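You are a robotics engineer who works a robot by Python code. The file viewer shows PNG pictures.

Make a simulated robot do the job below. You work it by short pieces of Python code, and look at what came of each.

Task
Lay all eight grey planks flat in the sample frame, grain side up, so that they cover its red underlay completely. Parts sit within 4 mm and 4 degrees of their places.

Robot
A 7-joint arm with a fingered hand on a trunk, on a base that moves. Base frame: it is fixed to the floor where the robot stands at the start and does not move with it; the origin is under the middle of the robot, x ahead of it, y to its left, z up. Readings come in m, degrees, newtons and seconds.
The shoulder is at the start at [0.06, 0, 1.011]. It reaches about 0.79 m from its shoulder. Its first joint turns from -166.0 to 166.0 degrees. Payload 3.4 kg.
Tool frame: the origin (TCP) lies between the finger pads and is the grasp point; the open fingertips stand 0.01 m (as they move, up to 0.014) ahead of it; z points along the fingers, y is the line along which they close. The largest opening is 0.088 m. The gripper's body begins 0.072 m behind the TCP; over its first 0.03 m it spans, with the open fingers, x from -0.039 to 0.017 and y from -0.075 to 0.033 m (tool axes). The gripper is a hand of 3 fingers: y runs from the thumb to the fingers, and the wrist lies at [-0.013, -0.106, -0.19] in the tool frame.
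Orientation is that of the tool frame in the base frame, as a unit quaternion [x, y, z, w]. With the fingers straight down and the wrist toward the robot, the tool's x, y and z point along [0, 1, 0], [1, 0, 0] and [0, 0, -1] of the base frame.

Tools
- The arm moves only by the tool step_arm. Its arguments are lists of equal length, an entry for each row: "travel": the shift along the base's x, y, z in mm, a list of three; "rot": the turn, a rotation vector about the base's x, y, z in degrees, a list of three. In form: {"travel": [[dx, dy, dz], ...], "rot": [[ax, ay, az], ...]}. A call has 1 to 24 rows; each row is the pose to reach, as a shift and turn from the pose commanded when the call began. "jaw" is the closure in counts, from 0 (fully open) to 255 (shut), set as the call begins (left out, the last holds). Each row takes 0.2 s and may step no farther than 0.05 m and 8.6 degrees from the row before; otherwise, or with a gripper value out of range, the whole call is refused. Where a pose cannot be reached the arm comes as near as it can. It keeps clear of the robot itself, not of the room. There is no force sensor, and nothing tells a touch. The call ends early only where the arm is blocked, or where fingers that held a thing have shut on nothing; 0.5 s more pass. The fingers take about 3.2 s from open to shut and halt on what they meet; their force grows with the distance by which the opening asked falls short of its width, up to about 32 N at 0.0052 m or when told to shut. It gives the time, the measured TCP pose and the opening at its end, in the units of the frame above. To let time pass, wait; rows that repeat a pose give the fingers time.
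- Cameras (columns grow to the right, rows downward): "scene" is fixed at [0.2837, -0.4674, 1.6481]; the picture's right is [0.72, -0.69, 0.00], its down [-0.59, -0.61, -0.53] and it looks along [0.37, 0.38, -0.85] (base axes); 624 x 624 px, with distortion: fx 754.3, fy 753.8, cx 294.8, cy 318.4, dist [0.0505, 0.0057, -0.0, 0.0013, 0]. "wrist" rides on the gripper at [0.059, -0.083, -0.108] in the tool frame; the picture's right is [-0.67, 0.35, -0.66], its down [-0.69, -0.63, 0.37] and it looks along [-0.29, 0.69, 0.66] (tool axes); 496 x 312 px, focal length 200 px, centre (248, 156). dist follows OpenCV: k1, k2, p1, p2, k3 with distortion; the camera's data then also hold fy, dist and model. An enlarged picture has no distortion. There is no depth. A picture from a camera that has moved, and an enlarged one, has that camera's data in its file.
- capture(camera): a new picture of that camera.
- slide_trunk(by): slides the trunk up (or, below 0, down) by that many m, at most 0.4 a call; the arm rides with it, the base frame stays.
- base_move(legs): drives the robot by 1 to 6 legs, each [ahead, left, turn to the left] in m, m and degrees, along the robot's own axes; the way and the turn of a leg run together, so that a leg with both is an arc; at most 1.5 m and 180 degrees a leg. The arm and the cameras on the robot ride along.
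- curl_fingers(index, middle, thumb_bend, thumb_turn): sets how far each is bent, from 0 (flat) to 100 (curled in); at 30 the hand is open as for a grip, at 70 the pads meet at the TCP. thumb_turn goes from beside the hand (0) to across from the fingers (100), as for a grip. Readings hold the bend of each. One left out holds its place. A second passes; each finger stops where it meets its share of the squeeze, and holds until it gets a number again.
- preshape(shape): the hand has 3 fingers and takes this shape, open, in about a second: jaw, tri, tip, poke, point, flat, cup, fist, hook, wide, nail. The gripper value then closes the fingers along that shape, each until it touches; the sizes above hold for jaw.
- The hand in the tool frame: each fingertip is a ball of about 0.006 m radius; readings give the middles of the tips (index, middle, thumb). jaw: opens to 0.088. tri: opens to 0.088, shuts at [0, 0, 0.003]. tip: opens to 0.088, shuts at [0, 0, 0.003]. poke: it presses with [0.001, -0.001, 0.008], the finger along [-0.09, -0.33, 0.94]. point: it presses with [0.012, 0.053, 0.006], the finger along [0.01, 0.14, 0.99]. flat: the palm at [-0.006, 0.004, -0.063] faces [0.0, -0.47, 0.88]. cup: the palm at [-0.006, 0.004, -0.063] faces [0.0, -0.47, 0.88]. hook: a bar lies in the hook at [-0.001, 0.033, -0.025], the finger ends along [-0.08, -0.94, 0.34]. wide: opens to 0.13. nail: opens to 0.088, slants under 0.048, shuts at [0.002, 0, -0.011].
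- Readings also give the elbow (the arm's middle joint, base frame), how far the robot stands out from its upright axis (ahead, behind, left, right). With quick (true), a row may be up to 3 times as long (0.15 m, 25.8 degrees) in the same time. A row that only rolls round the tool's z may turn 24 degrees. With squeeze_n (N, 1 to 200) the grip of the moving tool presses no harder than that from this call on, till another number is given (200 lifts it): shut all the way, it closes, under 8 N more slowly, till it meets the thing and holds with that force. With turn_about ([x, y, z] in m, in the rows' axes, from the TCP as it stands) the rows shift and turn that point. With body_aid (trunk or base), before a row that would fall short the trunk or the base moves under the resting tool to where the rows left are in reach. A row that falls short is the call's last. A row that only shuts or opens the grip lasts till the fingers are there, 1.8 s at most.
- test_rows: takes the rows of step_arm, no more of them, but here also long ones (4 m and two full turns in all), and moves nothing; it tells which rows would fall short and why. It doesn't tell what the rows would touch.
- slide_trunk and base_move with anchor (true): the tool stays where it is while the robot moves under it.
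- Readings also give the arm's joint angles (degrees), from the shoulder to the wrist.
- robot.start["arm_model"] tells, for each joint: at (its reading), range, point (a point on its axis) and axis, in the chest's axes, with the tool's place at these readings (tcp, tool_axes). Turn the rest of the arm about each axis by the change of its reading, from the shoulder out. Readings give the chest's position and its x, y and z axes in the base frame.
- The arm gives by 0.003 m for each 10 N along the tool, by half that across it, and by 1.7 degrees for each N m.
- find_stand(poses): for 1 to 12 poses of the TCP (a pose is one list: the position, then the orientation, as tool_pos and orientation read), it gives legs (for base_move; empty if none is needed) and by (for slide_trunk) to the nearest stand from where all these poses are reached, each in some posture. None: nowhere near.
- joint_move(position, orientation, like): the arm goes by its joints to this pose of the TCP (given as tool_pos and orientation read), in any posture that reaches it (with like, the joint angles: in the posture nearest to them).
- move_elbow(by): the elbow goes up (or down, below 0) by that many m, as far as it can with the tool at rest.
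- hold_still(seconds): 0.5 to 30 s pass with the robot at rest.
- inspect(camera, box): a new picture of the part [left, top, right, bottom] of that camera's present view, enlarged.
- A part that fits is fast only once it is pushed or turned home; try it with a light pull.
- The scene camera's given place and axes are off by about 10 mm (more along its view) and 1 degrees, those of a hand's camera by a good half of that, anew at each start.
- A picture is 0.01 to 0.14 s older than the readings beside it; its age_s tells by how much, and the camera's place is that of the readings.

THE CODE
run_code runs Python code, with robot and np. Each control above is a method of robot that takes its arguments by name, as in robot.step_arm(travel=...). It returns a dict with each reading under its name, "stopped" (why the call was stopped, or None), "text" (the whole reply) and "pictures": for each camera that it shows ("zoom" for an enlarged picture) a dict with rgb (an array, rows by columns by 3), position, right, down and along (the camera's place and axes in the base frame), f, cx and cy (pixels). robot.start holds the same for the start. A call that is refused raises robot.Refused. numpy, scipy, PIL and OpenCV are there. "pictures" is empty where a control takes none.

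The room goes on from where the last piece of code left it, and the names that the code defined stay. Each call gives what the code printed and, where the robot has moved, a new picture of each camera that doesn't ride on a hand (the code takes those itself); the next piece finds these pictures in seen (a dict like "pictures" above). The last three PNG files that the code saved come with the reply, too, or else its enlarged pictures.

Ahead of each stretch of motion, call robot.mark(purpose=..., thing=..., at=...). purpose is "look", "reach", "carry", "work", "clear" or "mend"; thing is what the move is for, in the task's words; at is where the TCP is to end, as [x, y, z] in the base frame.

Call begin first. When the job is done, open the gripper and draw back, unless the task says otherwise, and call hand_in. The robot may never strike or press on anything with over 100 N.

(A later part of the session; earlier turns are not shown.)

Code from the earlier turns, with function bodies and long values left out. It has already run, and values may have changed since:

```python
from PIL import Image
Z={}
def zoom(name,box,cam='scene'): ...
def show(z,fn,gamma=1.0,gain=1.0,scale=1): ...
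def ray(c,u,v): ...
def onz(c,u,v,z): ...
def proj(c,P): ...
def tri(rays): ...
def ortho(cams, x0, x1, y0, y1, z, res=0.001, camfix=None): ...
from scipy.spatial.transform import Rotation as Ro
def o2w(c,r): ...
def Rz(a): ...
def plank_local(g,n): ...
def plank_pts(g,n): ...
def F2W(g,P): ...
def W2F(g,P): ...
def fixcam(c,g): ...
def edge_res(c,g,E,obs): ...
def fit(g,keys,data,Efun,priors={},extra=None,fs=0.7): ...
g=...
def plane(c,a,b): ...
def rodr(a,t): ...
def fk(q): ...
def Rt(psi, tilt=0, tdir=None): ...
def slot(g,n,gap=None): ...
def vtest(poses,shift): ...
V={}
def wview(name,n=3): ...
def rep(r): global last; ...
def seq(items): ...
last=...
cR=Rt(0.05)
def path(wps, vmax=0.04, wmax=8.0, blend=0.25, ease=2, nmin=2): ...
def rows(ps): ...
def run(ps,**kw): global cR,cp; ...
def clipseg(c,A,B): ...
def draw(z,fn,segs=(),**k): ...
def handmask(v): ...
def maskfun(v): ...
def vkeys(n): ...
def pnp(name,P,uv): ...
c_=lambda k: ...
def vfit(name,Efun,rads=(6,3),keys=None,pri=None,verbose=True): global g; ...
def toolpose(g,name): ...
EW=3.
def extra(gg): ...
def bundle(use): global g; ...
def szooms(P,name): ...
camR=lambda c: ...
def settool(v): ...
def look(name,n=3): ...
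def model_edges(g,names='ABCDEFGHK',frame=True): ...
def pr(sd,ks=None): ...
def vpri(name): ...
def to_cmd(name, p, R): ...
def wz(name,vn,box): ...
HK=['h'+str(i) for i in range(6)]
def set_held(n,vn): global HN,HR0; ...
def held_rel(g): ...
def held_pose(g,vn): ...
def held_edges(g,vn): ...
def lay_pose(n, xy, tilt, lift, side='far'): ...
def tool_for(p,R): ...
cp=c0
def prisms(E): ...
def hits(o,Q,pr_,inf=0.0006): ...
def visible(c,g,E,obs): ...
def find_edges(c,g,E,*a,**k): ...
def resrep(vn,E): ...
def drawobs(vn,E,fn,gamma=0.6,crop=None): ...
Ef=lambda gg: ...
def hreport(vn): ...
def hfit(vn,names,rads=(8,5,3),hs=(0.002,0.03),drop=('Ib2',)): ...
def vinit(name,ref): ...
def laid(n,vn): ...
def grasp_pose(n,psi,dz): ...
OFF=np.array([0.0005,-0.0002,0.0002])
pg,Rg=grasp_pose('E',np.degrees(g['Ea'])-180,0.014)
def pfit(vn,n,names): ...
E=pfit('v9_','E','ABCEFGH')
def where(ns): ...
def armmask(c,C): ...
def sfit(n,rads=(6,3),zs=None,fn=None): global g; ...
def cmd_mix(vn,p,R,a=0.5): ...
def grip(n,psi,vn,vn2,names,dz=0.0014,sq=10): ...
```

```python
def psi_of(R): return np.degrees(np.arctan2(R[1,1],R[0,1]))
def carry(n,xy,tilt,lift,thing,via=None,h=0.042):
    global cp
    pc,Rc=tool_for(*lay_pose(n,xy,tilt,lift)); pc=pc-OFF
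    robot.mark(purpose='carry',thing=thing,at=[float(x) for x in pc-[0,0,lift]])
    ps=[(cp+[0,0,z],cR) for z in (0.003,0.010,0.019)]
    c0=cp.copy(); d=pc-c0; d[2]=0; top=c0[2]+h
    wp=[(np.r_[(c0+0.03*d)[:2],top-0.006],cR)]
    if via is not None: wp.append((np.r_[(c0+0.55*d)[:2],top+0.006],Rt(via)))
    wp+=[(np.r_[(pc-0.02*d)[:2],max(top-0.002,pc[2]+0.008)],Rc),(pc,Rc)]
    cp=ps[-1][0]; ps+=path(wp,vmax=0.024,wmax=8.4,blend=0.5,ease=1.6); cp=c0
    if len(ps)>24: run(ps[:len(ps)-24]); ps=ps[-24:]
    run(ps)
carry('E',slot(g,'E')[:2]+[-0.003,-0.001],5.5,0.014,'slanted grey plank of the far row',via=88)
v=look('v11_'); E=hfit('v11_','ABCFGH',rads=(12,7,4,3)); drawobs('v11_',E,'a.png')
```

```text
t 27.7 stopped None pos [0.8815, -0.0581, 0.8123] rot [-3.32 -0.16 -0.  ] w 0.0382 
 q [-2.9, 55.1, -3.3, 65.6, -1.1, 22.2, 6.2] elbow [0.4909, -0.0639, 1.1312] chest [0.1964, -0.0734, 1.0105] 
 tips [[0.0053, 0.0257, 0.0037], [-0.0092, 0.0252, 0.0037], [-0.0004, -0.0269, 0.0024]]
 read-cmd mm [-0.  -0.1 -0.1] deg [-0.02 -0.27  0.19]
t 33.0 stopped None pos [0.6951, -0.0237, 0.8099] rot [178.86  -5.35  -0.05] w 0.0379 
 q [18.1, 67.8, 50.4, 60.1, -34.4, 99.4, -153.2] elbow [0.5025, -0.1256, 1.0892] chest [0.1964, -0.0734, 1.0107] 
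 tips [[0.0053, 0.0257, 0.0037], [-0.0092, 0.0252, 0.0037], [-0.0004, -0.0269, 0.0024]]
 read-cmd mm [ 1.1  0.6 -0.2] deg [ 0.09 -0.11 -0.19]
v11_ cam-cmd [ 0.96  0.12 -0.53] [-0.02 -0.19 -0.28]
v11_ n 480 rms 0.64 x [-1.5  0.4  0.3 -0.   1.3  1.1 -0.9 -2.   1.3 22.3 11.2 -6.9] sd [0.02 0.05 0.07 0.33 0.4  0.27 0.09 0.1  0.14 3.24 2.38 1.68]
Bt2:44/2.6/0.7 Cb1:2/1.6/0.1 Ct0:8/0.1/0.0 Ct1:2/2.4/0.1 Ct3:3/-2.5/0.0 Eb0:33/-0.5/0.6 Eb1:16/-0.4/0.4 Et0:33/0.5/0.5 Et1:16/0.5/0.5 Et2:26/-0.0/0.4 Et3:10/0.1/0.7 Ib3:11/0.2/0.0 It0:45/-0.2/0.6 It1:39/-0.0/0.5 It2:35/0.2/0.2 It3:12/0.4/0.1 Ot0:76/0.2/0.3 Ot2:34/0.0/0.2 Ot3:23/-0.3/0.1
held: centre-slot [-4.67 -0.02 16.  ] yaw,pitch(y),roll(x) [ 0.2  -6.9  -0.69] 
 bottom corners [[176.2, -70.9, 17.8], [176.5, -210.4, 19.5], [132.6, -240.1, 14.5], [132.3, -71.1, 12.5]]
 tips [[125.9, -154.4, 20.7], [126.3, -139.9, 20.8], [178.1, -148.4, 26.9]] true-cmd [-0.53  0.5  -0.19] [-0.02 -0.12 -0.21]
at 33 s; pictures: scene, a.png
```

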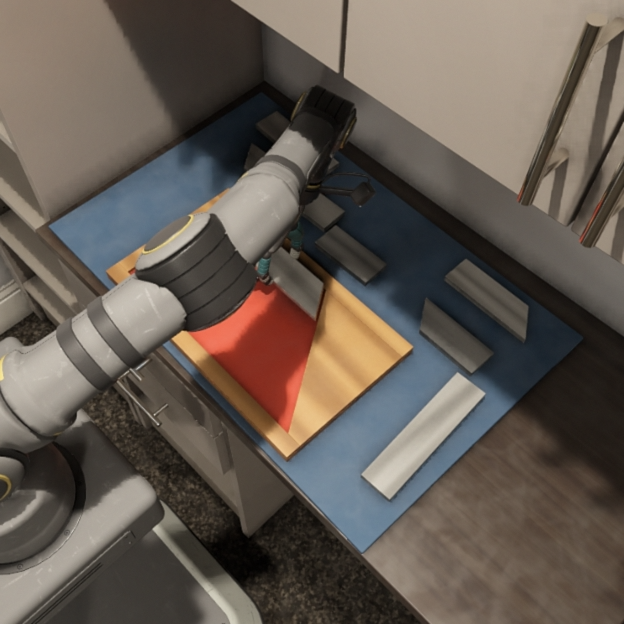

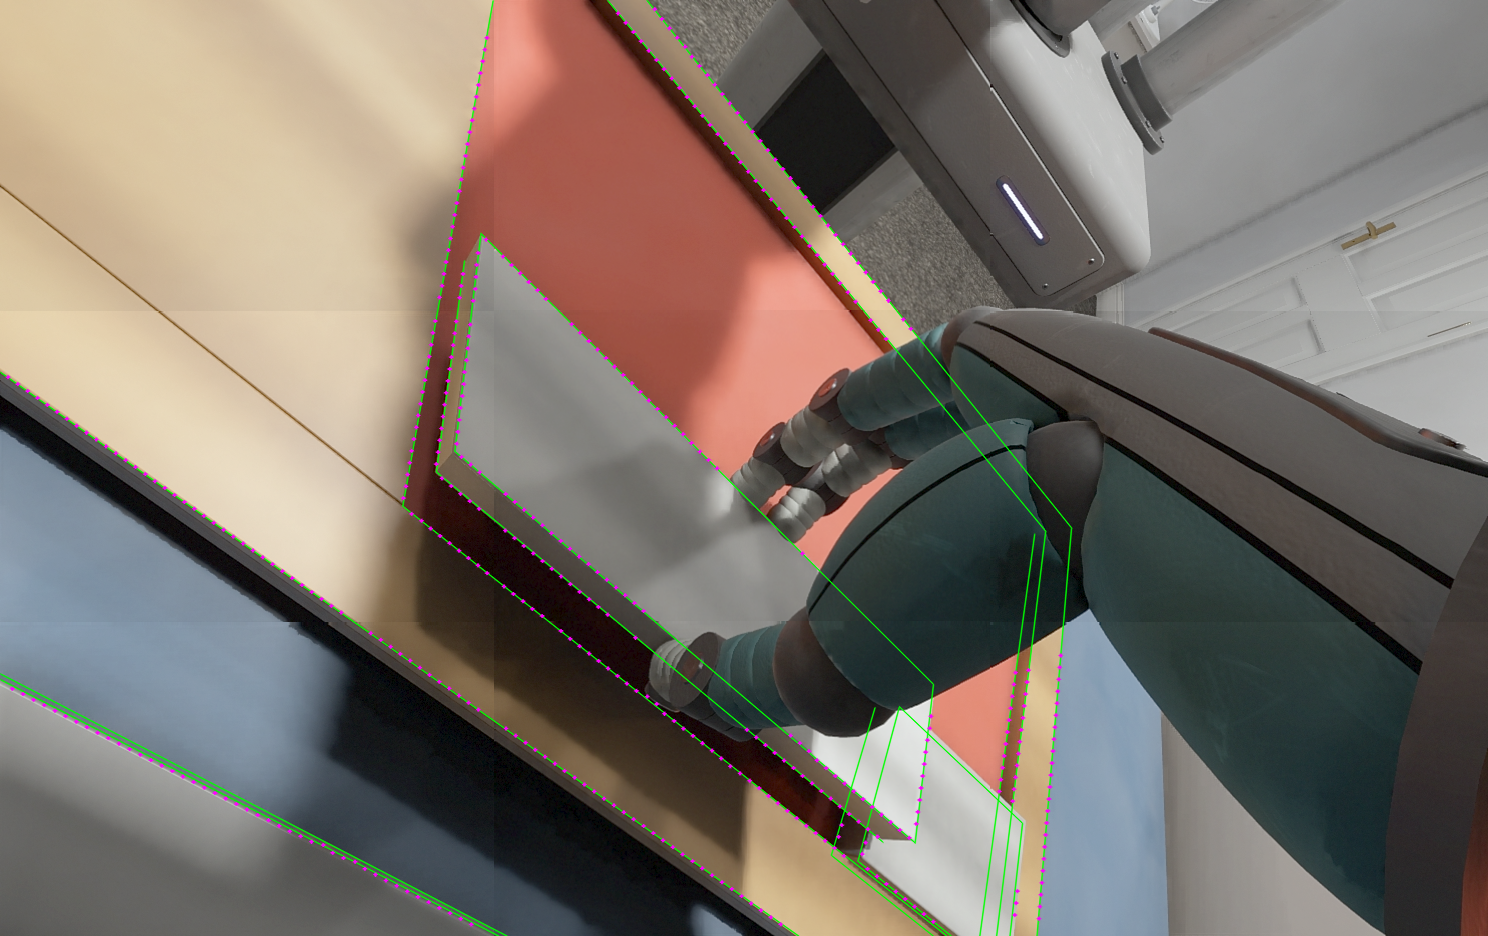

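```python
def stiles(tag):
    return [zoom(tag+str(i),[x,y,x+104,y+104]) for i,(x,y) in enumerate([(100,220),(180,175),(250,220),(180,270),(270,290),(230,360),(320,300)])]
def jfit(vn,names,free=(),rads=(5,3),hs=(0.001,0.015),held=True,frame=True,fn='b.png'):
    global g
    v=V[vn]; mf=maskfun(v)
    if 'st' not in v: v['st']=stiles(vn)
    Ef=lambda gg:{k:e for k,e in {**model_edges(gg,names),**(held_edges(gg,vn) if held else {})}.items() if k!='Ib2'}
    pri=vpri(vn)
    if held: pri.update({k:(g[k],hs[i//3]/EW) for i,k in enumerate(HK)})
    for n in list(free)+(['f'] if frame else []): pri.update({n+k:(g[n+k],s/EW) for k,s in zip('xya',(0.001,0.001,0.01))})
    old=dict(g)
    for rad in rads:
        E=Ef(g); v['data']=[d for d in [(c,find_edges(c,g,E,rad,mask=mf)) for c in v['tiles']] if d[1]]
        v['sdata']=[d for d in [(c,find_edges(c,g,E,rad,mask=armmask)) for c in v['st']] if d[1]]
        g,sd,s=fit(g,list(pri),v['data']+v['sdata'],Ef,priors=pri,fs=max(0.7,rad/4))
    E=Ef(g); print('rms',np.sqrt(np.mean(s.fun**2)).round(2),'frame change',[round((g[k]-old[k])*1000,2) for k in('fx','fy','fa')]); resrep(vn,E)
    V['_']={'data':v['sdata']}; resrep('_',E); del V['_']
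    where(free)
    if held: hreport(vn)
    if fn:
        o=ortho(v['st'],0.51,0.76,-0.24,0.17,g['zm']+g['hU']+g['T'],0.0003,camfix=lambda c:fixcam(c,g)); Image.fromarray((255*(o/255.)**0.8).astype(np.uint8)).save(fn)
    return E
E=jfit('v11_','C',free='C')
```

```text
rms 0.49 frame change [np.float64(0.21), np.float64(0.04), np.float64(-0.59)]
Cb1:3/-0.0/0.2 Ct0:9/0.0/0.1 Ct1:2/1.1/0.4 Ct2:8/-1.3/0.2 Ct3:9/-2.3/0.1 Eb0:34/-1.1/0.6 Eb1:16/-0.6/0.2 Et0:34/0.4/0.6 Et1:16/1.0/0.7 Et2:26/-0.1/0.3 Et3:10/-0.7/0.3 Ib3:11/0.2/0.0 It0:47/-0.2/0.7 It1:39/-0.0/0.4 It2:35/0.5/0.2 It3:12/0.4/0.0 Ot0:76/0.1/0.3 Ot2:34/-0.0/0.2 Ot3:23/-0.1/0.1
Eb2:61/-0.3/0.6 Et0:21/1.1/0.5 Et1:29/0.1/0.9 Et2:59/0.2/0.4 Ib0:2/-0.1/0.1 It0:1/0.3/0.0 It1:111/-0.0/0.4 It2:58/0.2/0.4 Ot0:86/0.1/0.2 Ot1:80/-0.0/0.2 Ot2:51/-0.3/0.5
C off slot mm [-0.05  1.71] yaw -0.22 corners [[180.2, 0.9], [179.9, -68.5], [135.6, -68.3], [135.8, 1.1]]
held: centre-slot [-4.98 -0.15 15.54] yaw,pitch(y),roll(x) [ 0.06 -6.49 -0.44] 
 bottom corners [[176.0, -71.1, 17.5], [176.1, -210.5, 18.6], [132.0, -240.1, 13.8], [132.0, -71.1, 12.5]]
 tips [[125.9, -154.3, 20.8], [126.3, -139.8, 20.8], [178.1, -148.4, 27.0]] true-cmd [-0.4   0.49 -0.16] [-0.04 -0.13 -0.23]
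at 33 s; pictures: b.png
```

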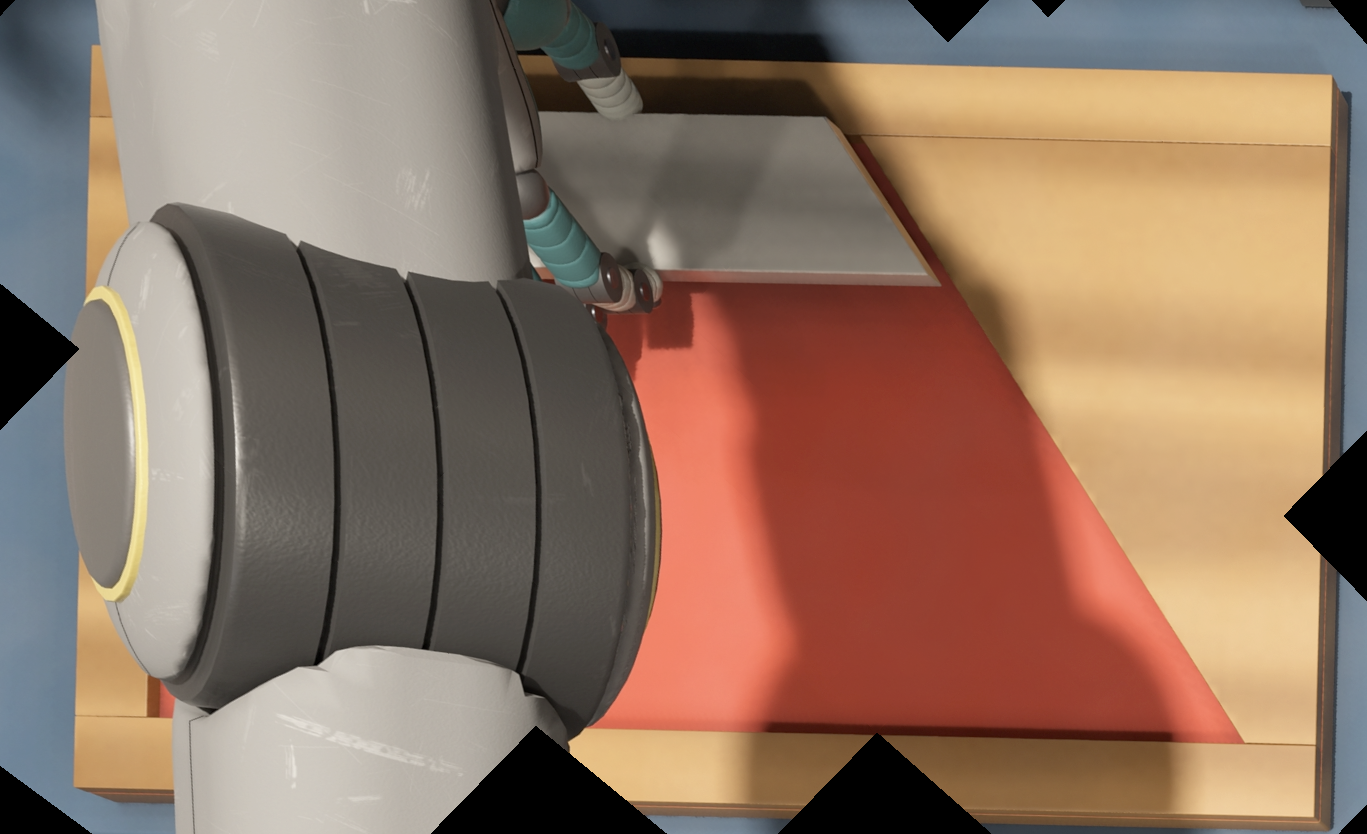

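```python
g['dB']=0.0007
def plank_pts(g,n): return plank_local(g,n)@Rz(g[n+'a']).T+[g[n+'x'],g[n+'y'],g['zm']+g['T']+(g['hU']+g['dB'] if g.get(n+'in') else 0)]
Ef=lambda gg:{**model_edges(gg,'C'),**held_edges(gg,'v11_')}
p=F2W(g,[g['H']-g['W']/2-0.0002,-g['CL']/2-0.0001,0]);g['Cx'],g['Cy']=p[:2]
E=Ef(g); d1=[(Z['sC0'],{k:q for k,q in find_edges(Z['sC0'],g,model_edges(g,'C'),3,step=8,thr=4).items() if k in('Ct0','Ct1','Ct2')})]
d1+=[d for d in [(c,{k:q for k,q in find_edges(c,g,E,4,step=6,mask=maskfun(V['v11_'])).items() if k[:2]=='Ct'}) for c in V['v11_']['tiles']] if d[1]]
g,sd,s=fit(g,['Cx','Cy','Ca','dB'],d1,Ef);print(g['dB'],sd,np.sqrt(np.mean(s.fun**2)));where('C')
```

```text
0.0014607742622957667 {'Cx': np.float64(4.276866212346508e-05), 'Cy': np.float64(8.454298102938955e-05), 'Ca': np.float64(0.002316416254006956), 'dB': np.float64(7.225992689954097e-05)} 0.346452337772355
C off slot mm [0.4  0.21] yaw -0.23 corners [[180.6, -0.6], [180.3, -70.0], [136.0, -69.8], [136.3, -0.4]]
at 33 s; pictures: none, as the robot has not moved
```

```python
g['dB']=0.0; p=F2W(g,[g['H']-g['W']/2-0.0002,-g['CL']/2-0.0001,0]);g['Cx'],g['Cy']=p[:2]
z=wz('x','v11_',[265,250,363,312]); draw(fixcam(z,g),'a.png',scale=2.5,gamma=0.7,segs=[e[:2] for k,e in model_edges(g,'C').items() if k[1]=='t' or k=='Cb1'])
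draw(fixcam(Z['sC0'],g),'b.png',scale=2.2,segs=[e[:2] for k,e in model_edges(g,'C').items()])
Image.fromarray(Z['sC0']['rgb'][300:500,300:540]).resize((1200,1000),Image.BICUBIC).save('c.png')
```

```text
at 33 s; pictures: a.png, b.png, c.png
```

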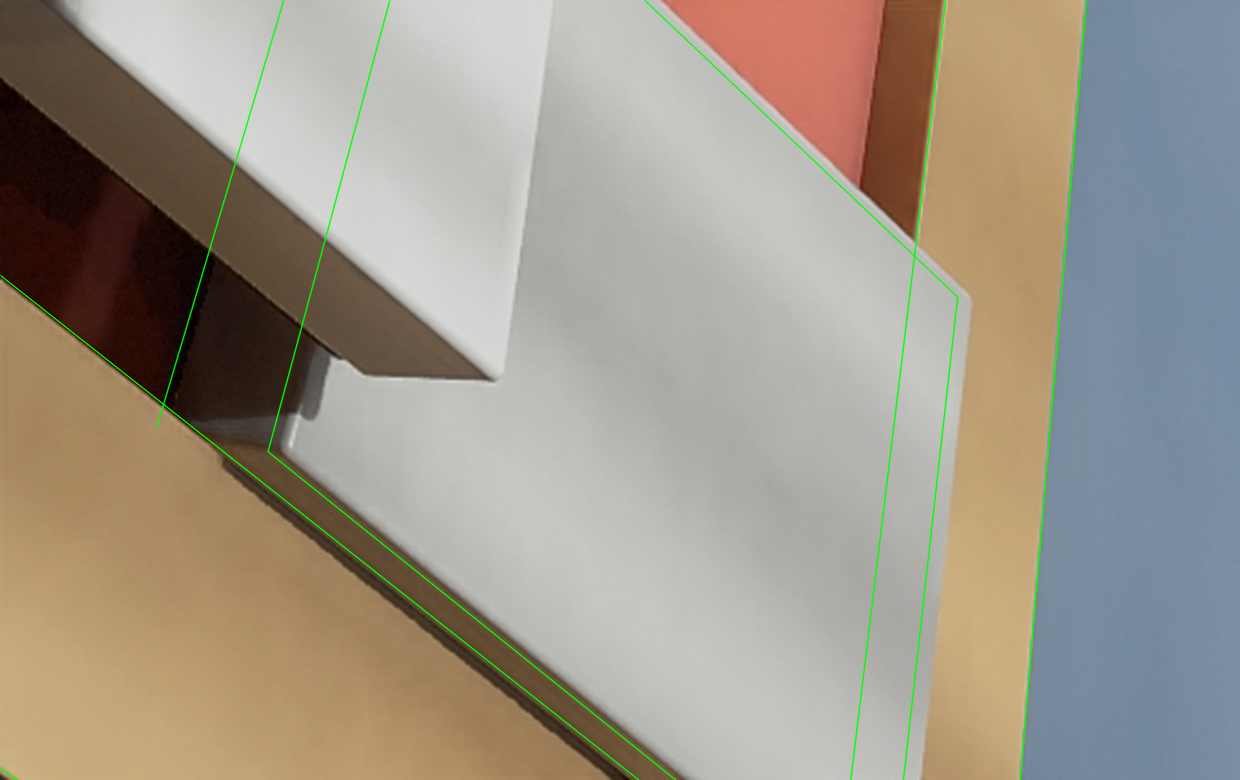

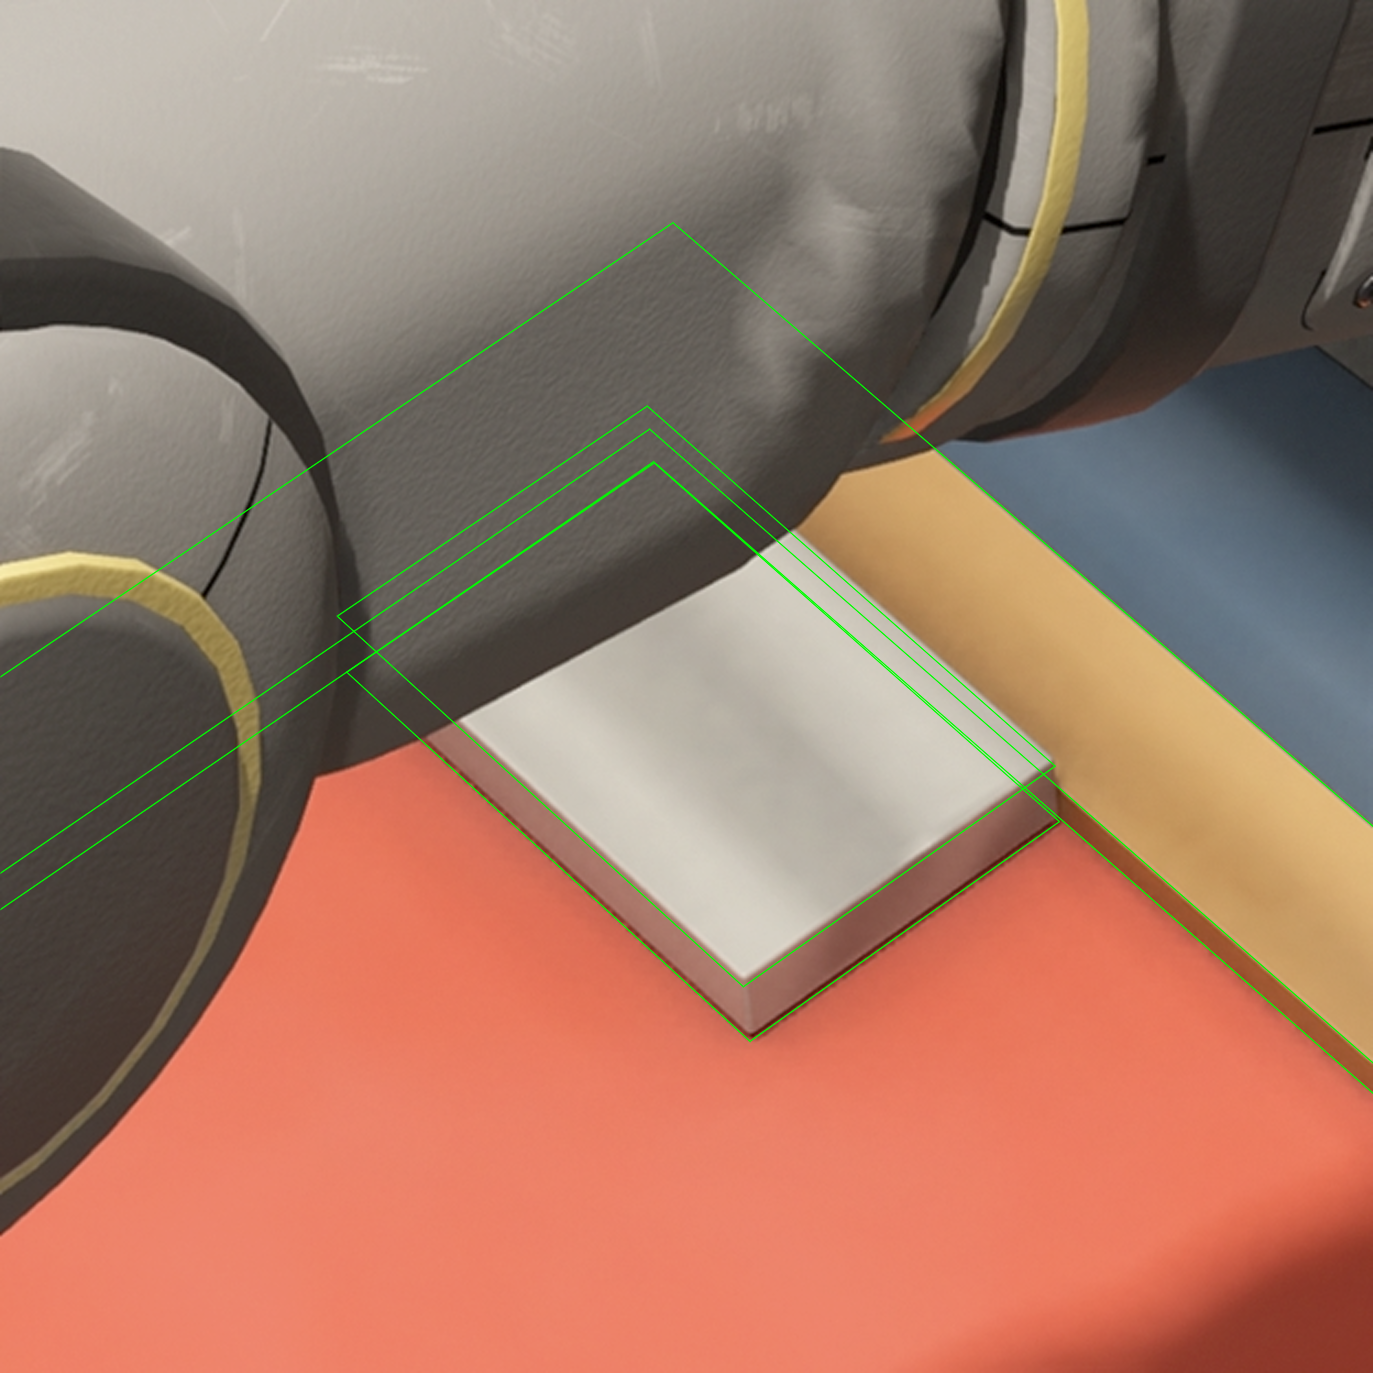

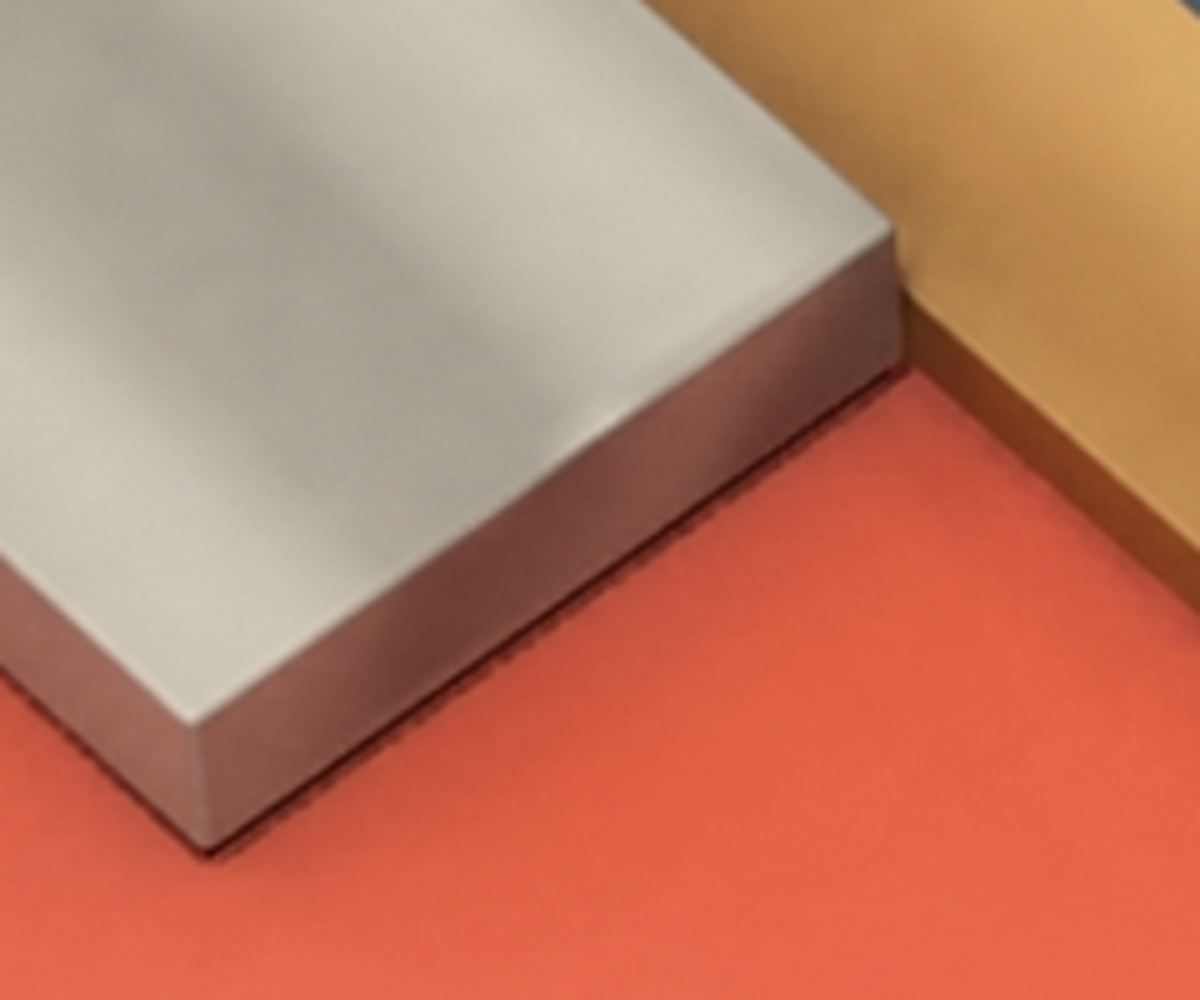

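```python
g['dB']=0.0009; p=F2W(g,[g['H']-g['W']/2-0.0002,-g['CL']/2-0.0003,0]);g['Cx'],g['Cy']=p[:2]
_lp=lay_pose
def lay_pose(n,xy,tilt,lift,side='far'): return _lp(n,xy,tilt,lift+g['dB'],side)
def lower(n,vn,xy,tilt,doff,lift=0.0005):
    xy=np.array(xy); doff=np.array(doff)
    wp=[cmd_mix(vn,*tool_for(*lay_pose(n,xy+d,tilt,l)),a=0.6) for d,l in ((doff,0.010),(doff,lift+0.001),(0*doff,lift))]
    run(path(wp,vmax=0.005,blend=0.4))
xyE=[g['H']-0.0004-g['W']/2,-0.0705-g['EL']/2]
lower('E','v11_',xyE,4.5,[-0.004,-0.0013])
v=look('v12_'); vinit('v12_','v11_'); hfit('v12_','C'); E=jfit('v12_','C')
```

```text
t 34.4 stopped None pos [0.6984, -0.0229, 0.797] rot [179.04  -3.32   0.38] w 0.0382 
 q [15.8, 71.4, 49.3, 54.7, -34.7, 101.6, -154.9] elbow [0.5077, -0.1168, 1.0724] chest [0.1962, -0.0734, 1.0107] 
 tips [[0.0053, 0.0257, 0.0037], [-0.0092, 0.0252, 0.0037], [-0.0004, -0.0269, 0.0024]]
 read-cmd mm [ 0.2  0.7 -0.6] deg [ 0.04 -0.03  0.08]
v12_ cam-cmd [-0.06 -0.02 -0.29] [-0.05 -0.15  0.  ]
v12_ n 429 rms 0.54 x [ -1.3  -0.1   0.1  -0.6   0.1  -1.3  -0.9  -2.1   1.   20.3  16.5 -10.6] sd [0.03 0.05 0.07 0.34 0.4  0.27 0.07 0.12 0.16 3.61 2.46 1.72]
Ct0:8/1.6/0.1 Ct2:12/-1.7/0.1 Ct3:9/-2.2/0.1 Eb0:33/-0.4/0.4 Eb1:8/-0.4/0.3 Et0:33/0.2/0.5 Et1:17/0.2/0.4 Et2:27/-0.2/0.5 Et3:10/0.2/0.8 Ib3:10/0.3/0.1 It0:37/-0.2/0.4 It1:31/-0.0/0.3 It2:32/0.2/0.1 It3:12/0.4/0.1 Ot0:82/-0.1/0.4 Ot2:32/-0.3/0.2 Ot3:24/-0.2/0.1
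held: centre-slot [-1.4   0.21  3.73] yaw,pitch(y),roll(x) [ 0.47 -4.86 -0.64] 
 bottom corners [[178.9, -70.6, 4.8], [179.9, -210.1, 6.3], [135.9, -240.0, 2.9], [134.7, -70.9, 1.0]]
 tips [[128.9, -154.1, 9.0], [129.3, -139.6, 9.1], [181.3, -148.2, 13.5]] true-cmd [-1.35 -0.08 -0.23] [-0.08 -0.14 -0.07]
rms 0.47 frame change [np.float64(-0.06), np.float64(-0.02), np.float64(0.25)]
Ct0:8/1.8/0.0 Ct2:12/-1.8/0.1 Ct3:9/-1.8/0.1 Eb0:33/-1.2/0.6 Eb1:10/-0.3/0.1 Et0:35/0.3/0.6 Et1:16/0.6/0.8 Et2:26/-0.1/0.3 Et3:10/-0.7/0.4 Ib3:10/0.3/0.1 It0:37/-0.2/0.5 It1:31/-0.1/0.3 It2:32/0.3/0.1 It3:12/0.4/0.1 Ot0:82/-0.1/0.4 Ot2:32/-0.2/0.2 Ot3:24/-0.1/0.1
Eb2:61/-0.3/0.7 Et0:21/1.2/0.4 Et1:33/0.0/0.4 Et2:62/0.1/0.5 It1:111/0.0/0.3 It2:58/0.2/0.4 Ot0:86/0.0/0.3 Ot1:80/-0.1/0.2 Ot2:51/-0.3/0.4
held: centre-slot [-1.86 -0.06  3.03] yaw,pitch(y),roll(x) [ 0.18 -4.21 -0.18] 
 bottom corners [[178.6, -70.9, 4.4], [179.0, -210.4, 4.9], [134.9, -240.0, 1.7], [134.5, -71.0, 1.2]]
 tips [[128.9, -154.2, 8.9], [129.3, -139.6, 9.0], [181.3, -148.2, 13.3]] true-cmd [-1.42 -0.08 -0.34] [-0.06 -0.12 -0.05]
at 34 s; pictures: scene, b.png
```

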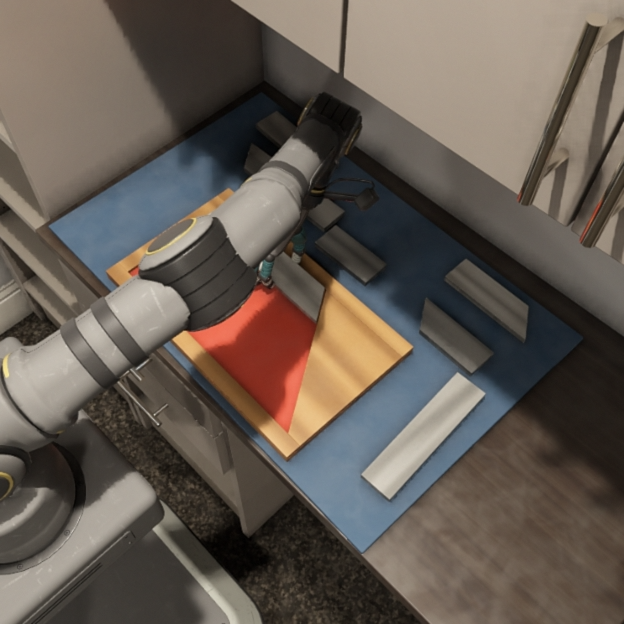

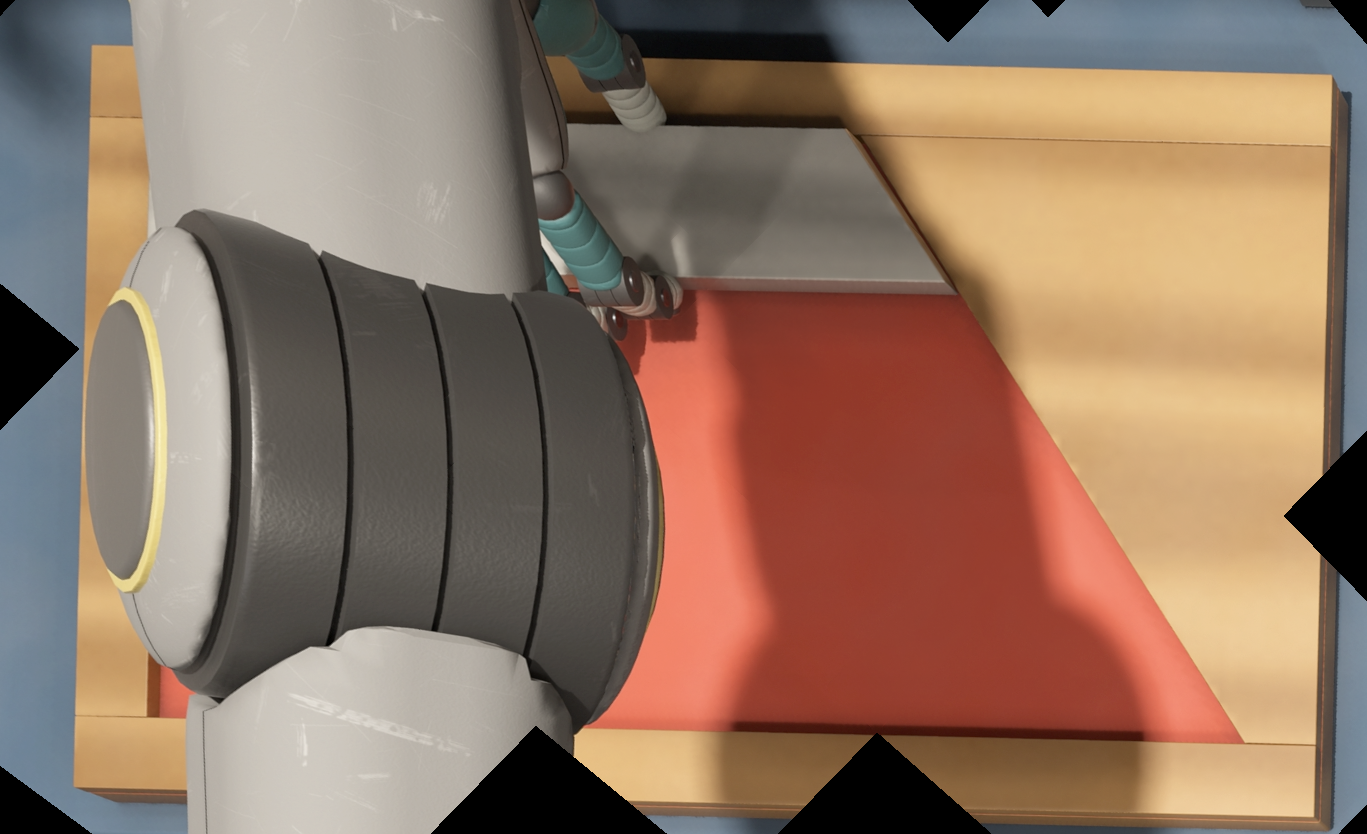

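```python
run([(cp+[0.0018,0.0003,-0.0001],cR)])
laid('E','v12_'); g['Ex']+=0.0022
def release(thing,to,rot=0,jaw=92):
    d=np.array(to)-cp; d[2]=0; d/=np.linalg.norm(d)
    robot.mark(purpose='clear',thing=thing,at=[float(x) for x in cp+0.004*d+[0,0,0.024]])
    run([(cp,cR),(cp+[0,0,0.005],cR),(cp+[0,0,0.014],cR),(cp+0.004*d+[0,0,0.024],Rz(np.radians(rot))@cR)],jaw=jaw)
def reach(n,psi,thing,via=None,**kw):
    pg,Rg=grasp_pose(n,psi,0.014)
    robot.mark(purpose='reach',thing=thing,at=[float(x) for x in pg-[0,0,0.012]])
    d=cp-pg;d[2]=0;d/=np.linalg.norm(d); pa=pg+0.006*d+[0,0,0.024]
    wp=([((cp+pa)/2+[0,0,0.012],Rt(via))] if via is not None else [])+[(pa,Rg),(pg-OFF,Rg)]
    run(path(wp,vmax=0.03,wmax=8.5,blend=0.5,ease=1.6),**kw)
release('slanted grey plank of the far row',[g['Ax'],g['Ay'],0],-5)
reach('A',np.degrees(g['Aa']),'square grey plank of the second row',via=86)
v=look('v13_'); sfit('A');sfit('E');where('E'); E=pfit('v13_','A','ABG'); drawobs('v13_',E,'a.png')
```

```text
t 35.0 stopped None pos [0.6995, -0.023, 0.7977] rot [179.04  -3.32   0.38] w 0.0381 
 q [15.4, 71.8, 49.2, 53.8, -34.7, 101.9, -155.1] elbow [0.5099, -0.1147, 1.0711] chest [0.1961, -0.0735, 1.0107] 
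 tips [[0.0053, 0.0257, 0.0037], [-0.0092, 0.0252, 0.0037], [-0.0004, -0.0269, 0.0024]]
 read-cmd mm [-0.5  0.3  0.2] deg [ 0.04 -0.03  0.08]
t 37.1 stopped None pos [0.7041, -0.0211, 0.8209] rot [174.16  -3.49   0.07] w 0.0581 
 q [15.6, 70.2, 49.9, 51.7, -31.9, 104.0, -151.4] elbow [0.5076, -0.118, 1.0777] chest [0.1963, -0.0734, 1.0107] 
 tips [[0.0051, 0.0339, 0.0044], [-0.0089, 0.0342, 0.0035], [0.0001, -0.0346, 0.0034]]
 read-cmd mm [ 1.1 -0.4 -0.6] deg [ 0.01 -0.18  0.22]
t 42.2 stopped None pos [0.891, 0.1474, 0.7968] rot [-3.4   0.33 -0.15] w 0.0581 
 q [-24.3, 76.3, -8.0, 29.5, -13.0, 42.0, 35.3] elbow [0.4998, 0.0282, 1.0368] chest [0.1965, -0.075, 1.0092] 
 tips [[0.0051, 0.0339, 0.0044], [-0.0089, 0.0342, 0.0035], [0.0001, -0.0346, 0.0034]]
 read-cmd mm [1.  0.7 0.7] deg [-0.15  0.33  0.02]
v13_ cam-cmd [0.21 0.25 1.22] [-0.09  0.26  0.13]
sfit A change [ 0.02 -0.  ] 0.06 n 204 rms 0.34 ['Ab1', 'Ab2', 'At0', 'At1', 'At2', 'At3']
sfit E change [0.28 1.03] 0.14 n 385 rms 0.6 ['Eb2', 'Et0', 'Et1', 'Et2']
E off slot mm [0.6  1.03] yaw 0.31 corners [[180.3, -69.7], [181.0, -209.2], [136.9, -239.0], [136.0, -70.0]]
v13_ n 193 rms 0.41 x [ 0.3 -0.3 -0.6 -0.   0.1 -0.4] sd [0.04 0.04 0.08 0.45 0.49 0.36]
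Ab2:34/0.2/0.5 At0:31/-0.2/0.2 At1:8/-0.0/0.1 At2:35/-0.3/0.2 At3:13/-0.5/0.1 Gt1:22/0.5/0.7 Gt2:44/0.0/0.2
true-cmd [ 0.55 -0.06  0.59] [-0.09  0.27  0.1 ] A in tool [[73.1, 21.8, 14.2], [-76.4, 21.6, 14.4], [-76.3, -22.7, 14.6], [73.1, -22.6, 14.4]]
at 42 s; pictures: scene, a.png
```

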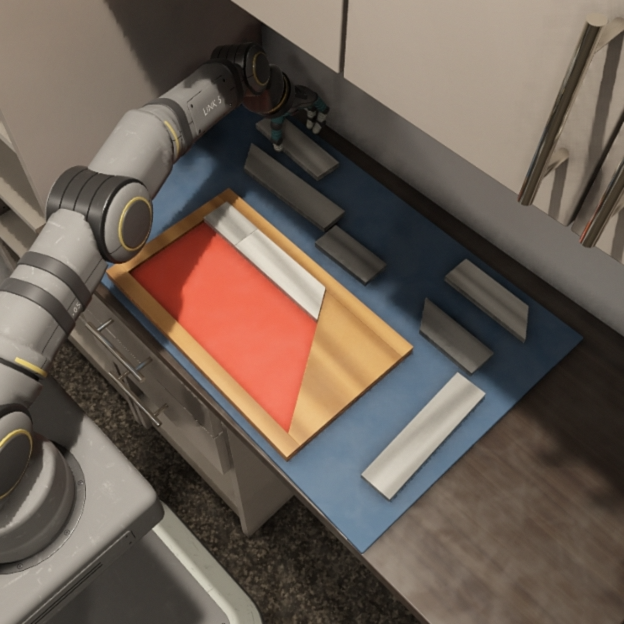

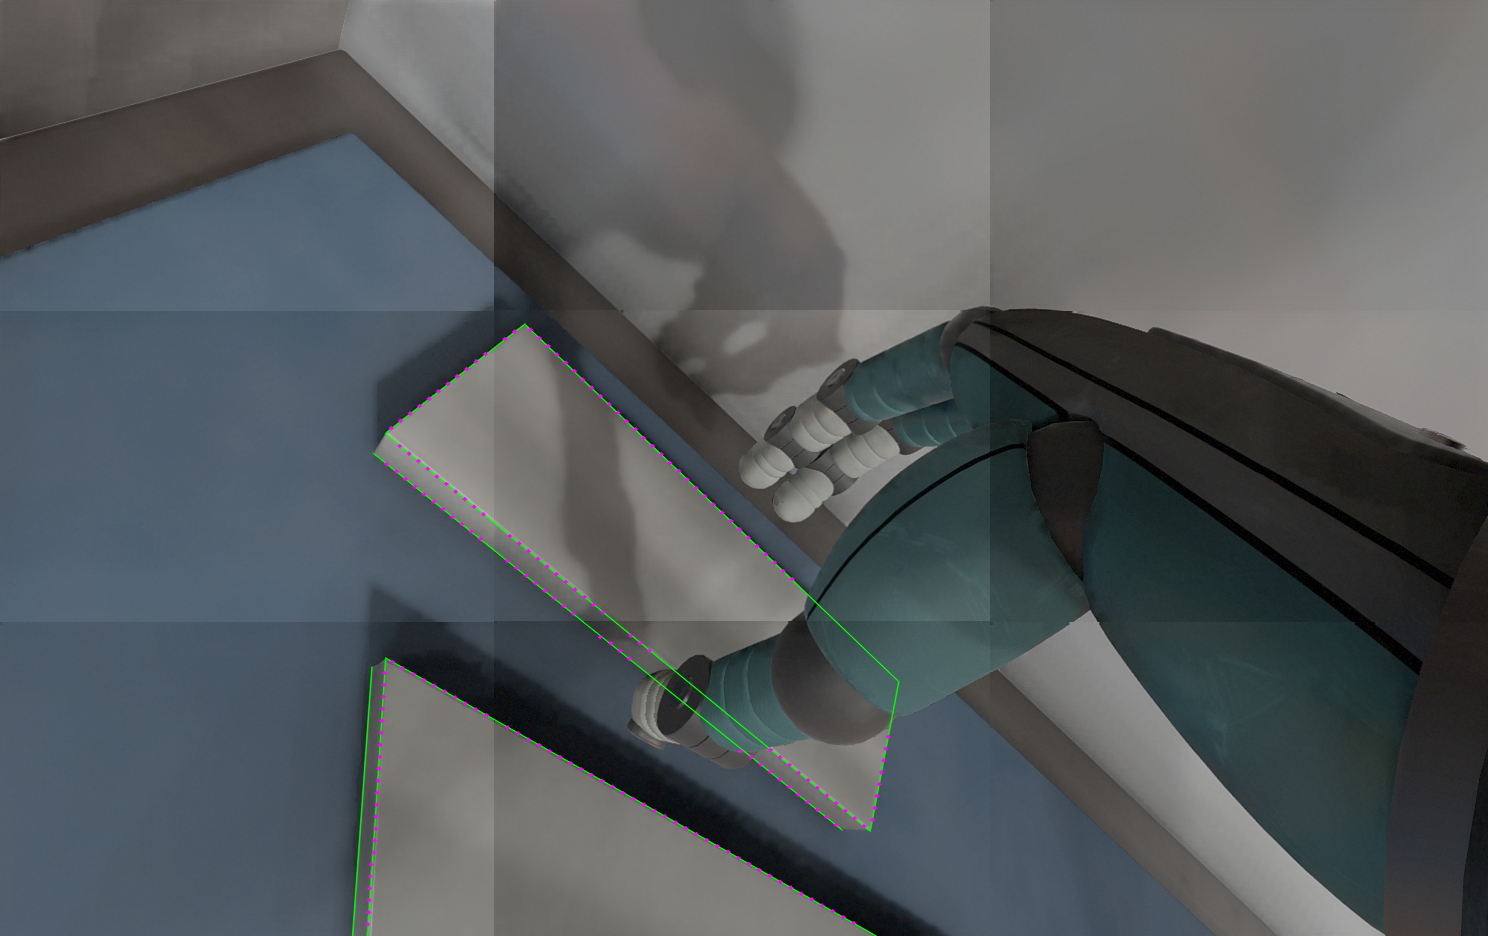

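```python
def rowpic(fn='b.png'):
    st_=stiles('r'); o=ortho(st_,0.51,0.76,-0.24,0.17,g['zm']+g['hU']+g['T']+g['dB'],0.0003,camfix=lambda c:fixcam(c,g)); Image.fromarray((255*(o/255.)**0.9).astype(np.uint8)).save(fn); return st_
rowpic(); sfit('C',rads=(3,2.5));where('C')
grip('A',np.degrees(g['Aa']),'v13_','v14_','ABG')
```

```text
sfit C change [0.2  0.13] 0.22 n 112 rms 0.25 ['Cb2', 'Ct0', 'Ct2', 'Ct3']
C off slot mm [0.76 0.55] yaw -0.03 corners [[180.8, -0.2], [180.8, -69.6], [136.5, -69.6], [136.5, -0.2]]
t 43.4 stopped None pos [0.8886, 0.1473, 0.7841] rot [-3.4   0.25 -0.07] w 0.0581 
 q [-24.3, 78.1, -8.3, 28.8, -13.1, 40.9, 35.9] elbow [0.4976, 0.0302, 1.0277] chest [0.1965, -0.075, 1.0092] 
 tips [[0.0051, 0.0339, 0.0044], [-0.0089, 0.0342, 0.0035], [0.0001, -0.0346, 0.0034]]
 read-cmd mm [-1.4  0.7  0.8] deg [-0.13  0.44  0.03]
t 45.0 stopped None pos [0.8885, 0.1472, 0.7838] rot [-3.4   0.25 -0.07] w 0.0388 
 q [-24.3, 78.1, -8.3, 28.8, -13.1, 40.9, 35.9] elbow [0.4976, 0.0302, 1.0277] chest [0.1965, -0.075, 1.0092] 
 tips [[0.0052, 0.0243, 0.0034], [-0.0088, 0.0249, 0.0032], [-0.0001, -0.0279, 0.0021]]
 read-cmd mm [-1.5  0.6  0.5] deg [-0.13  0.44  0.03]
v14_ cam-cmd [ 1.13 -0.45  0.32] [-0.08  0.39  0.13]
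v14_ n 217 rms 0.52 x [ -0.8   0.7  -1.    0.   -0.1  -0.1 888.  145.2 -55.5] sd [0.03 0.04 0.09 0.48 0.49 0.41 0.04 0.07 0.73]
Ab2:40/0.0/0.4 At0:20/-0.1/0.2 At1:11/-0.3/0.2 At2:39/-0.0/0.1 At3:11/-0.2/0.2 Gb1:22/-0.1/0.1 Gt1:23/0.9/0.7 Gt2:45/0.0/0.1
A in tool [[73.0, 19.7, 0.3], [-76.4, 20.1, 0.3], [-76.5, -24.3, 0.5], [72.9, -24.6, 0.4]] true-cmd [ 0.33  0.24 -0.63]
at 45 s; pictures: scene, b.png, a.png
```

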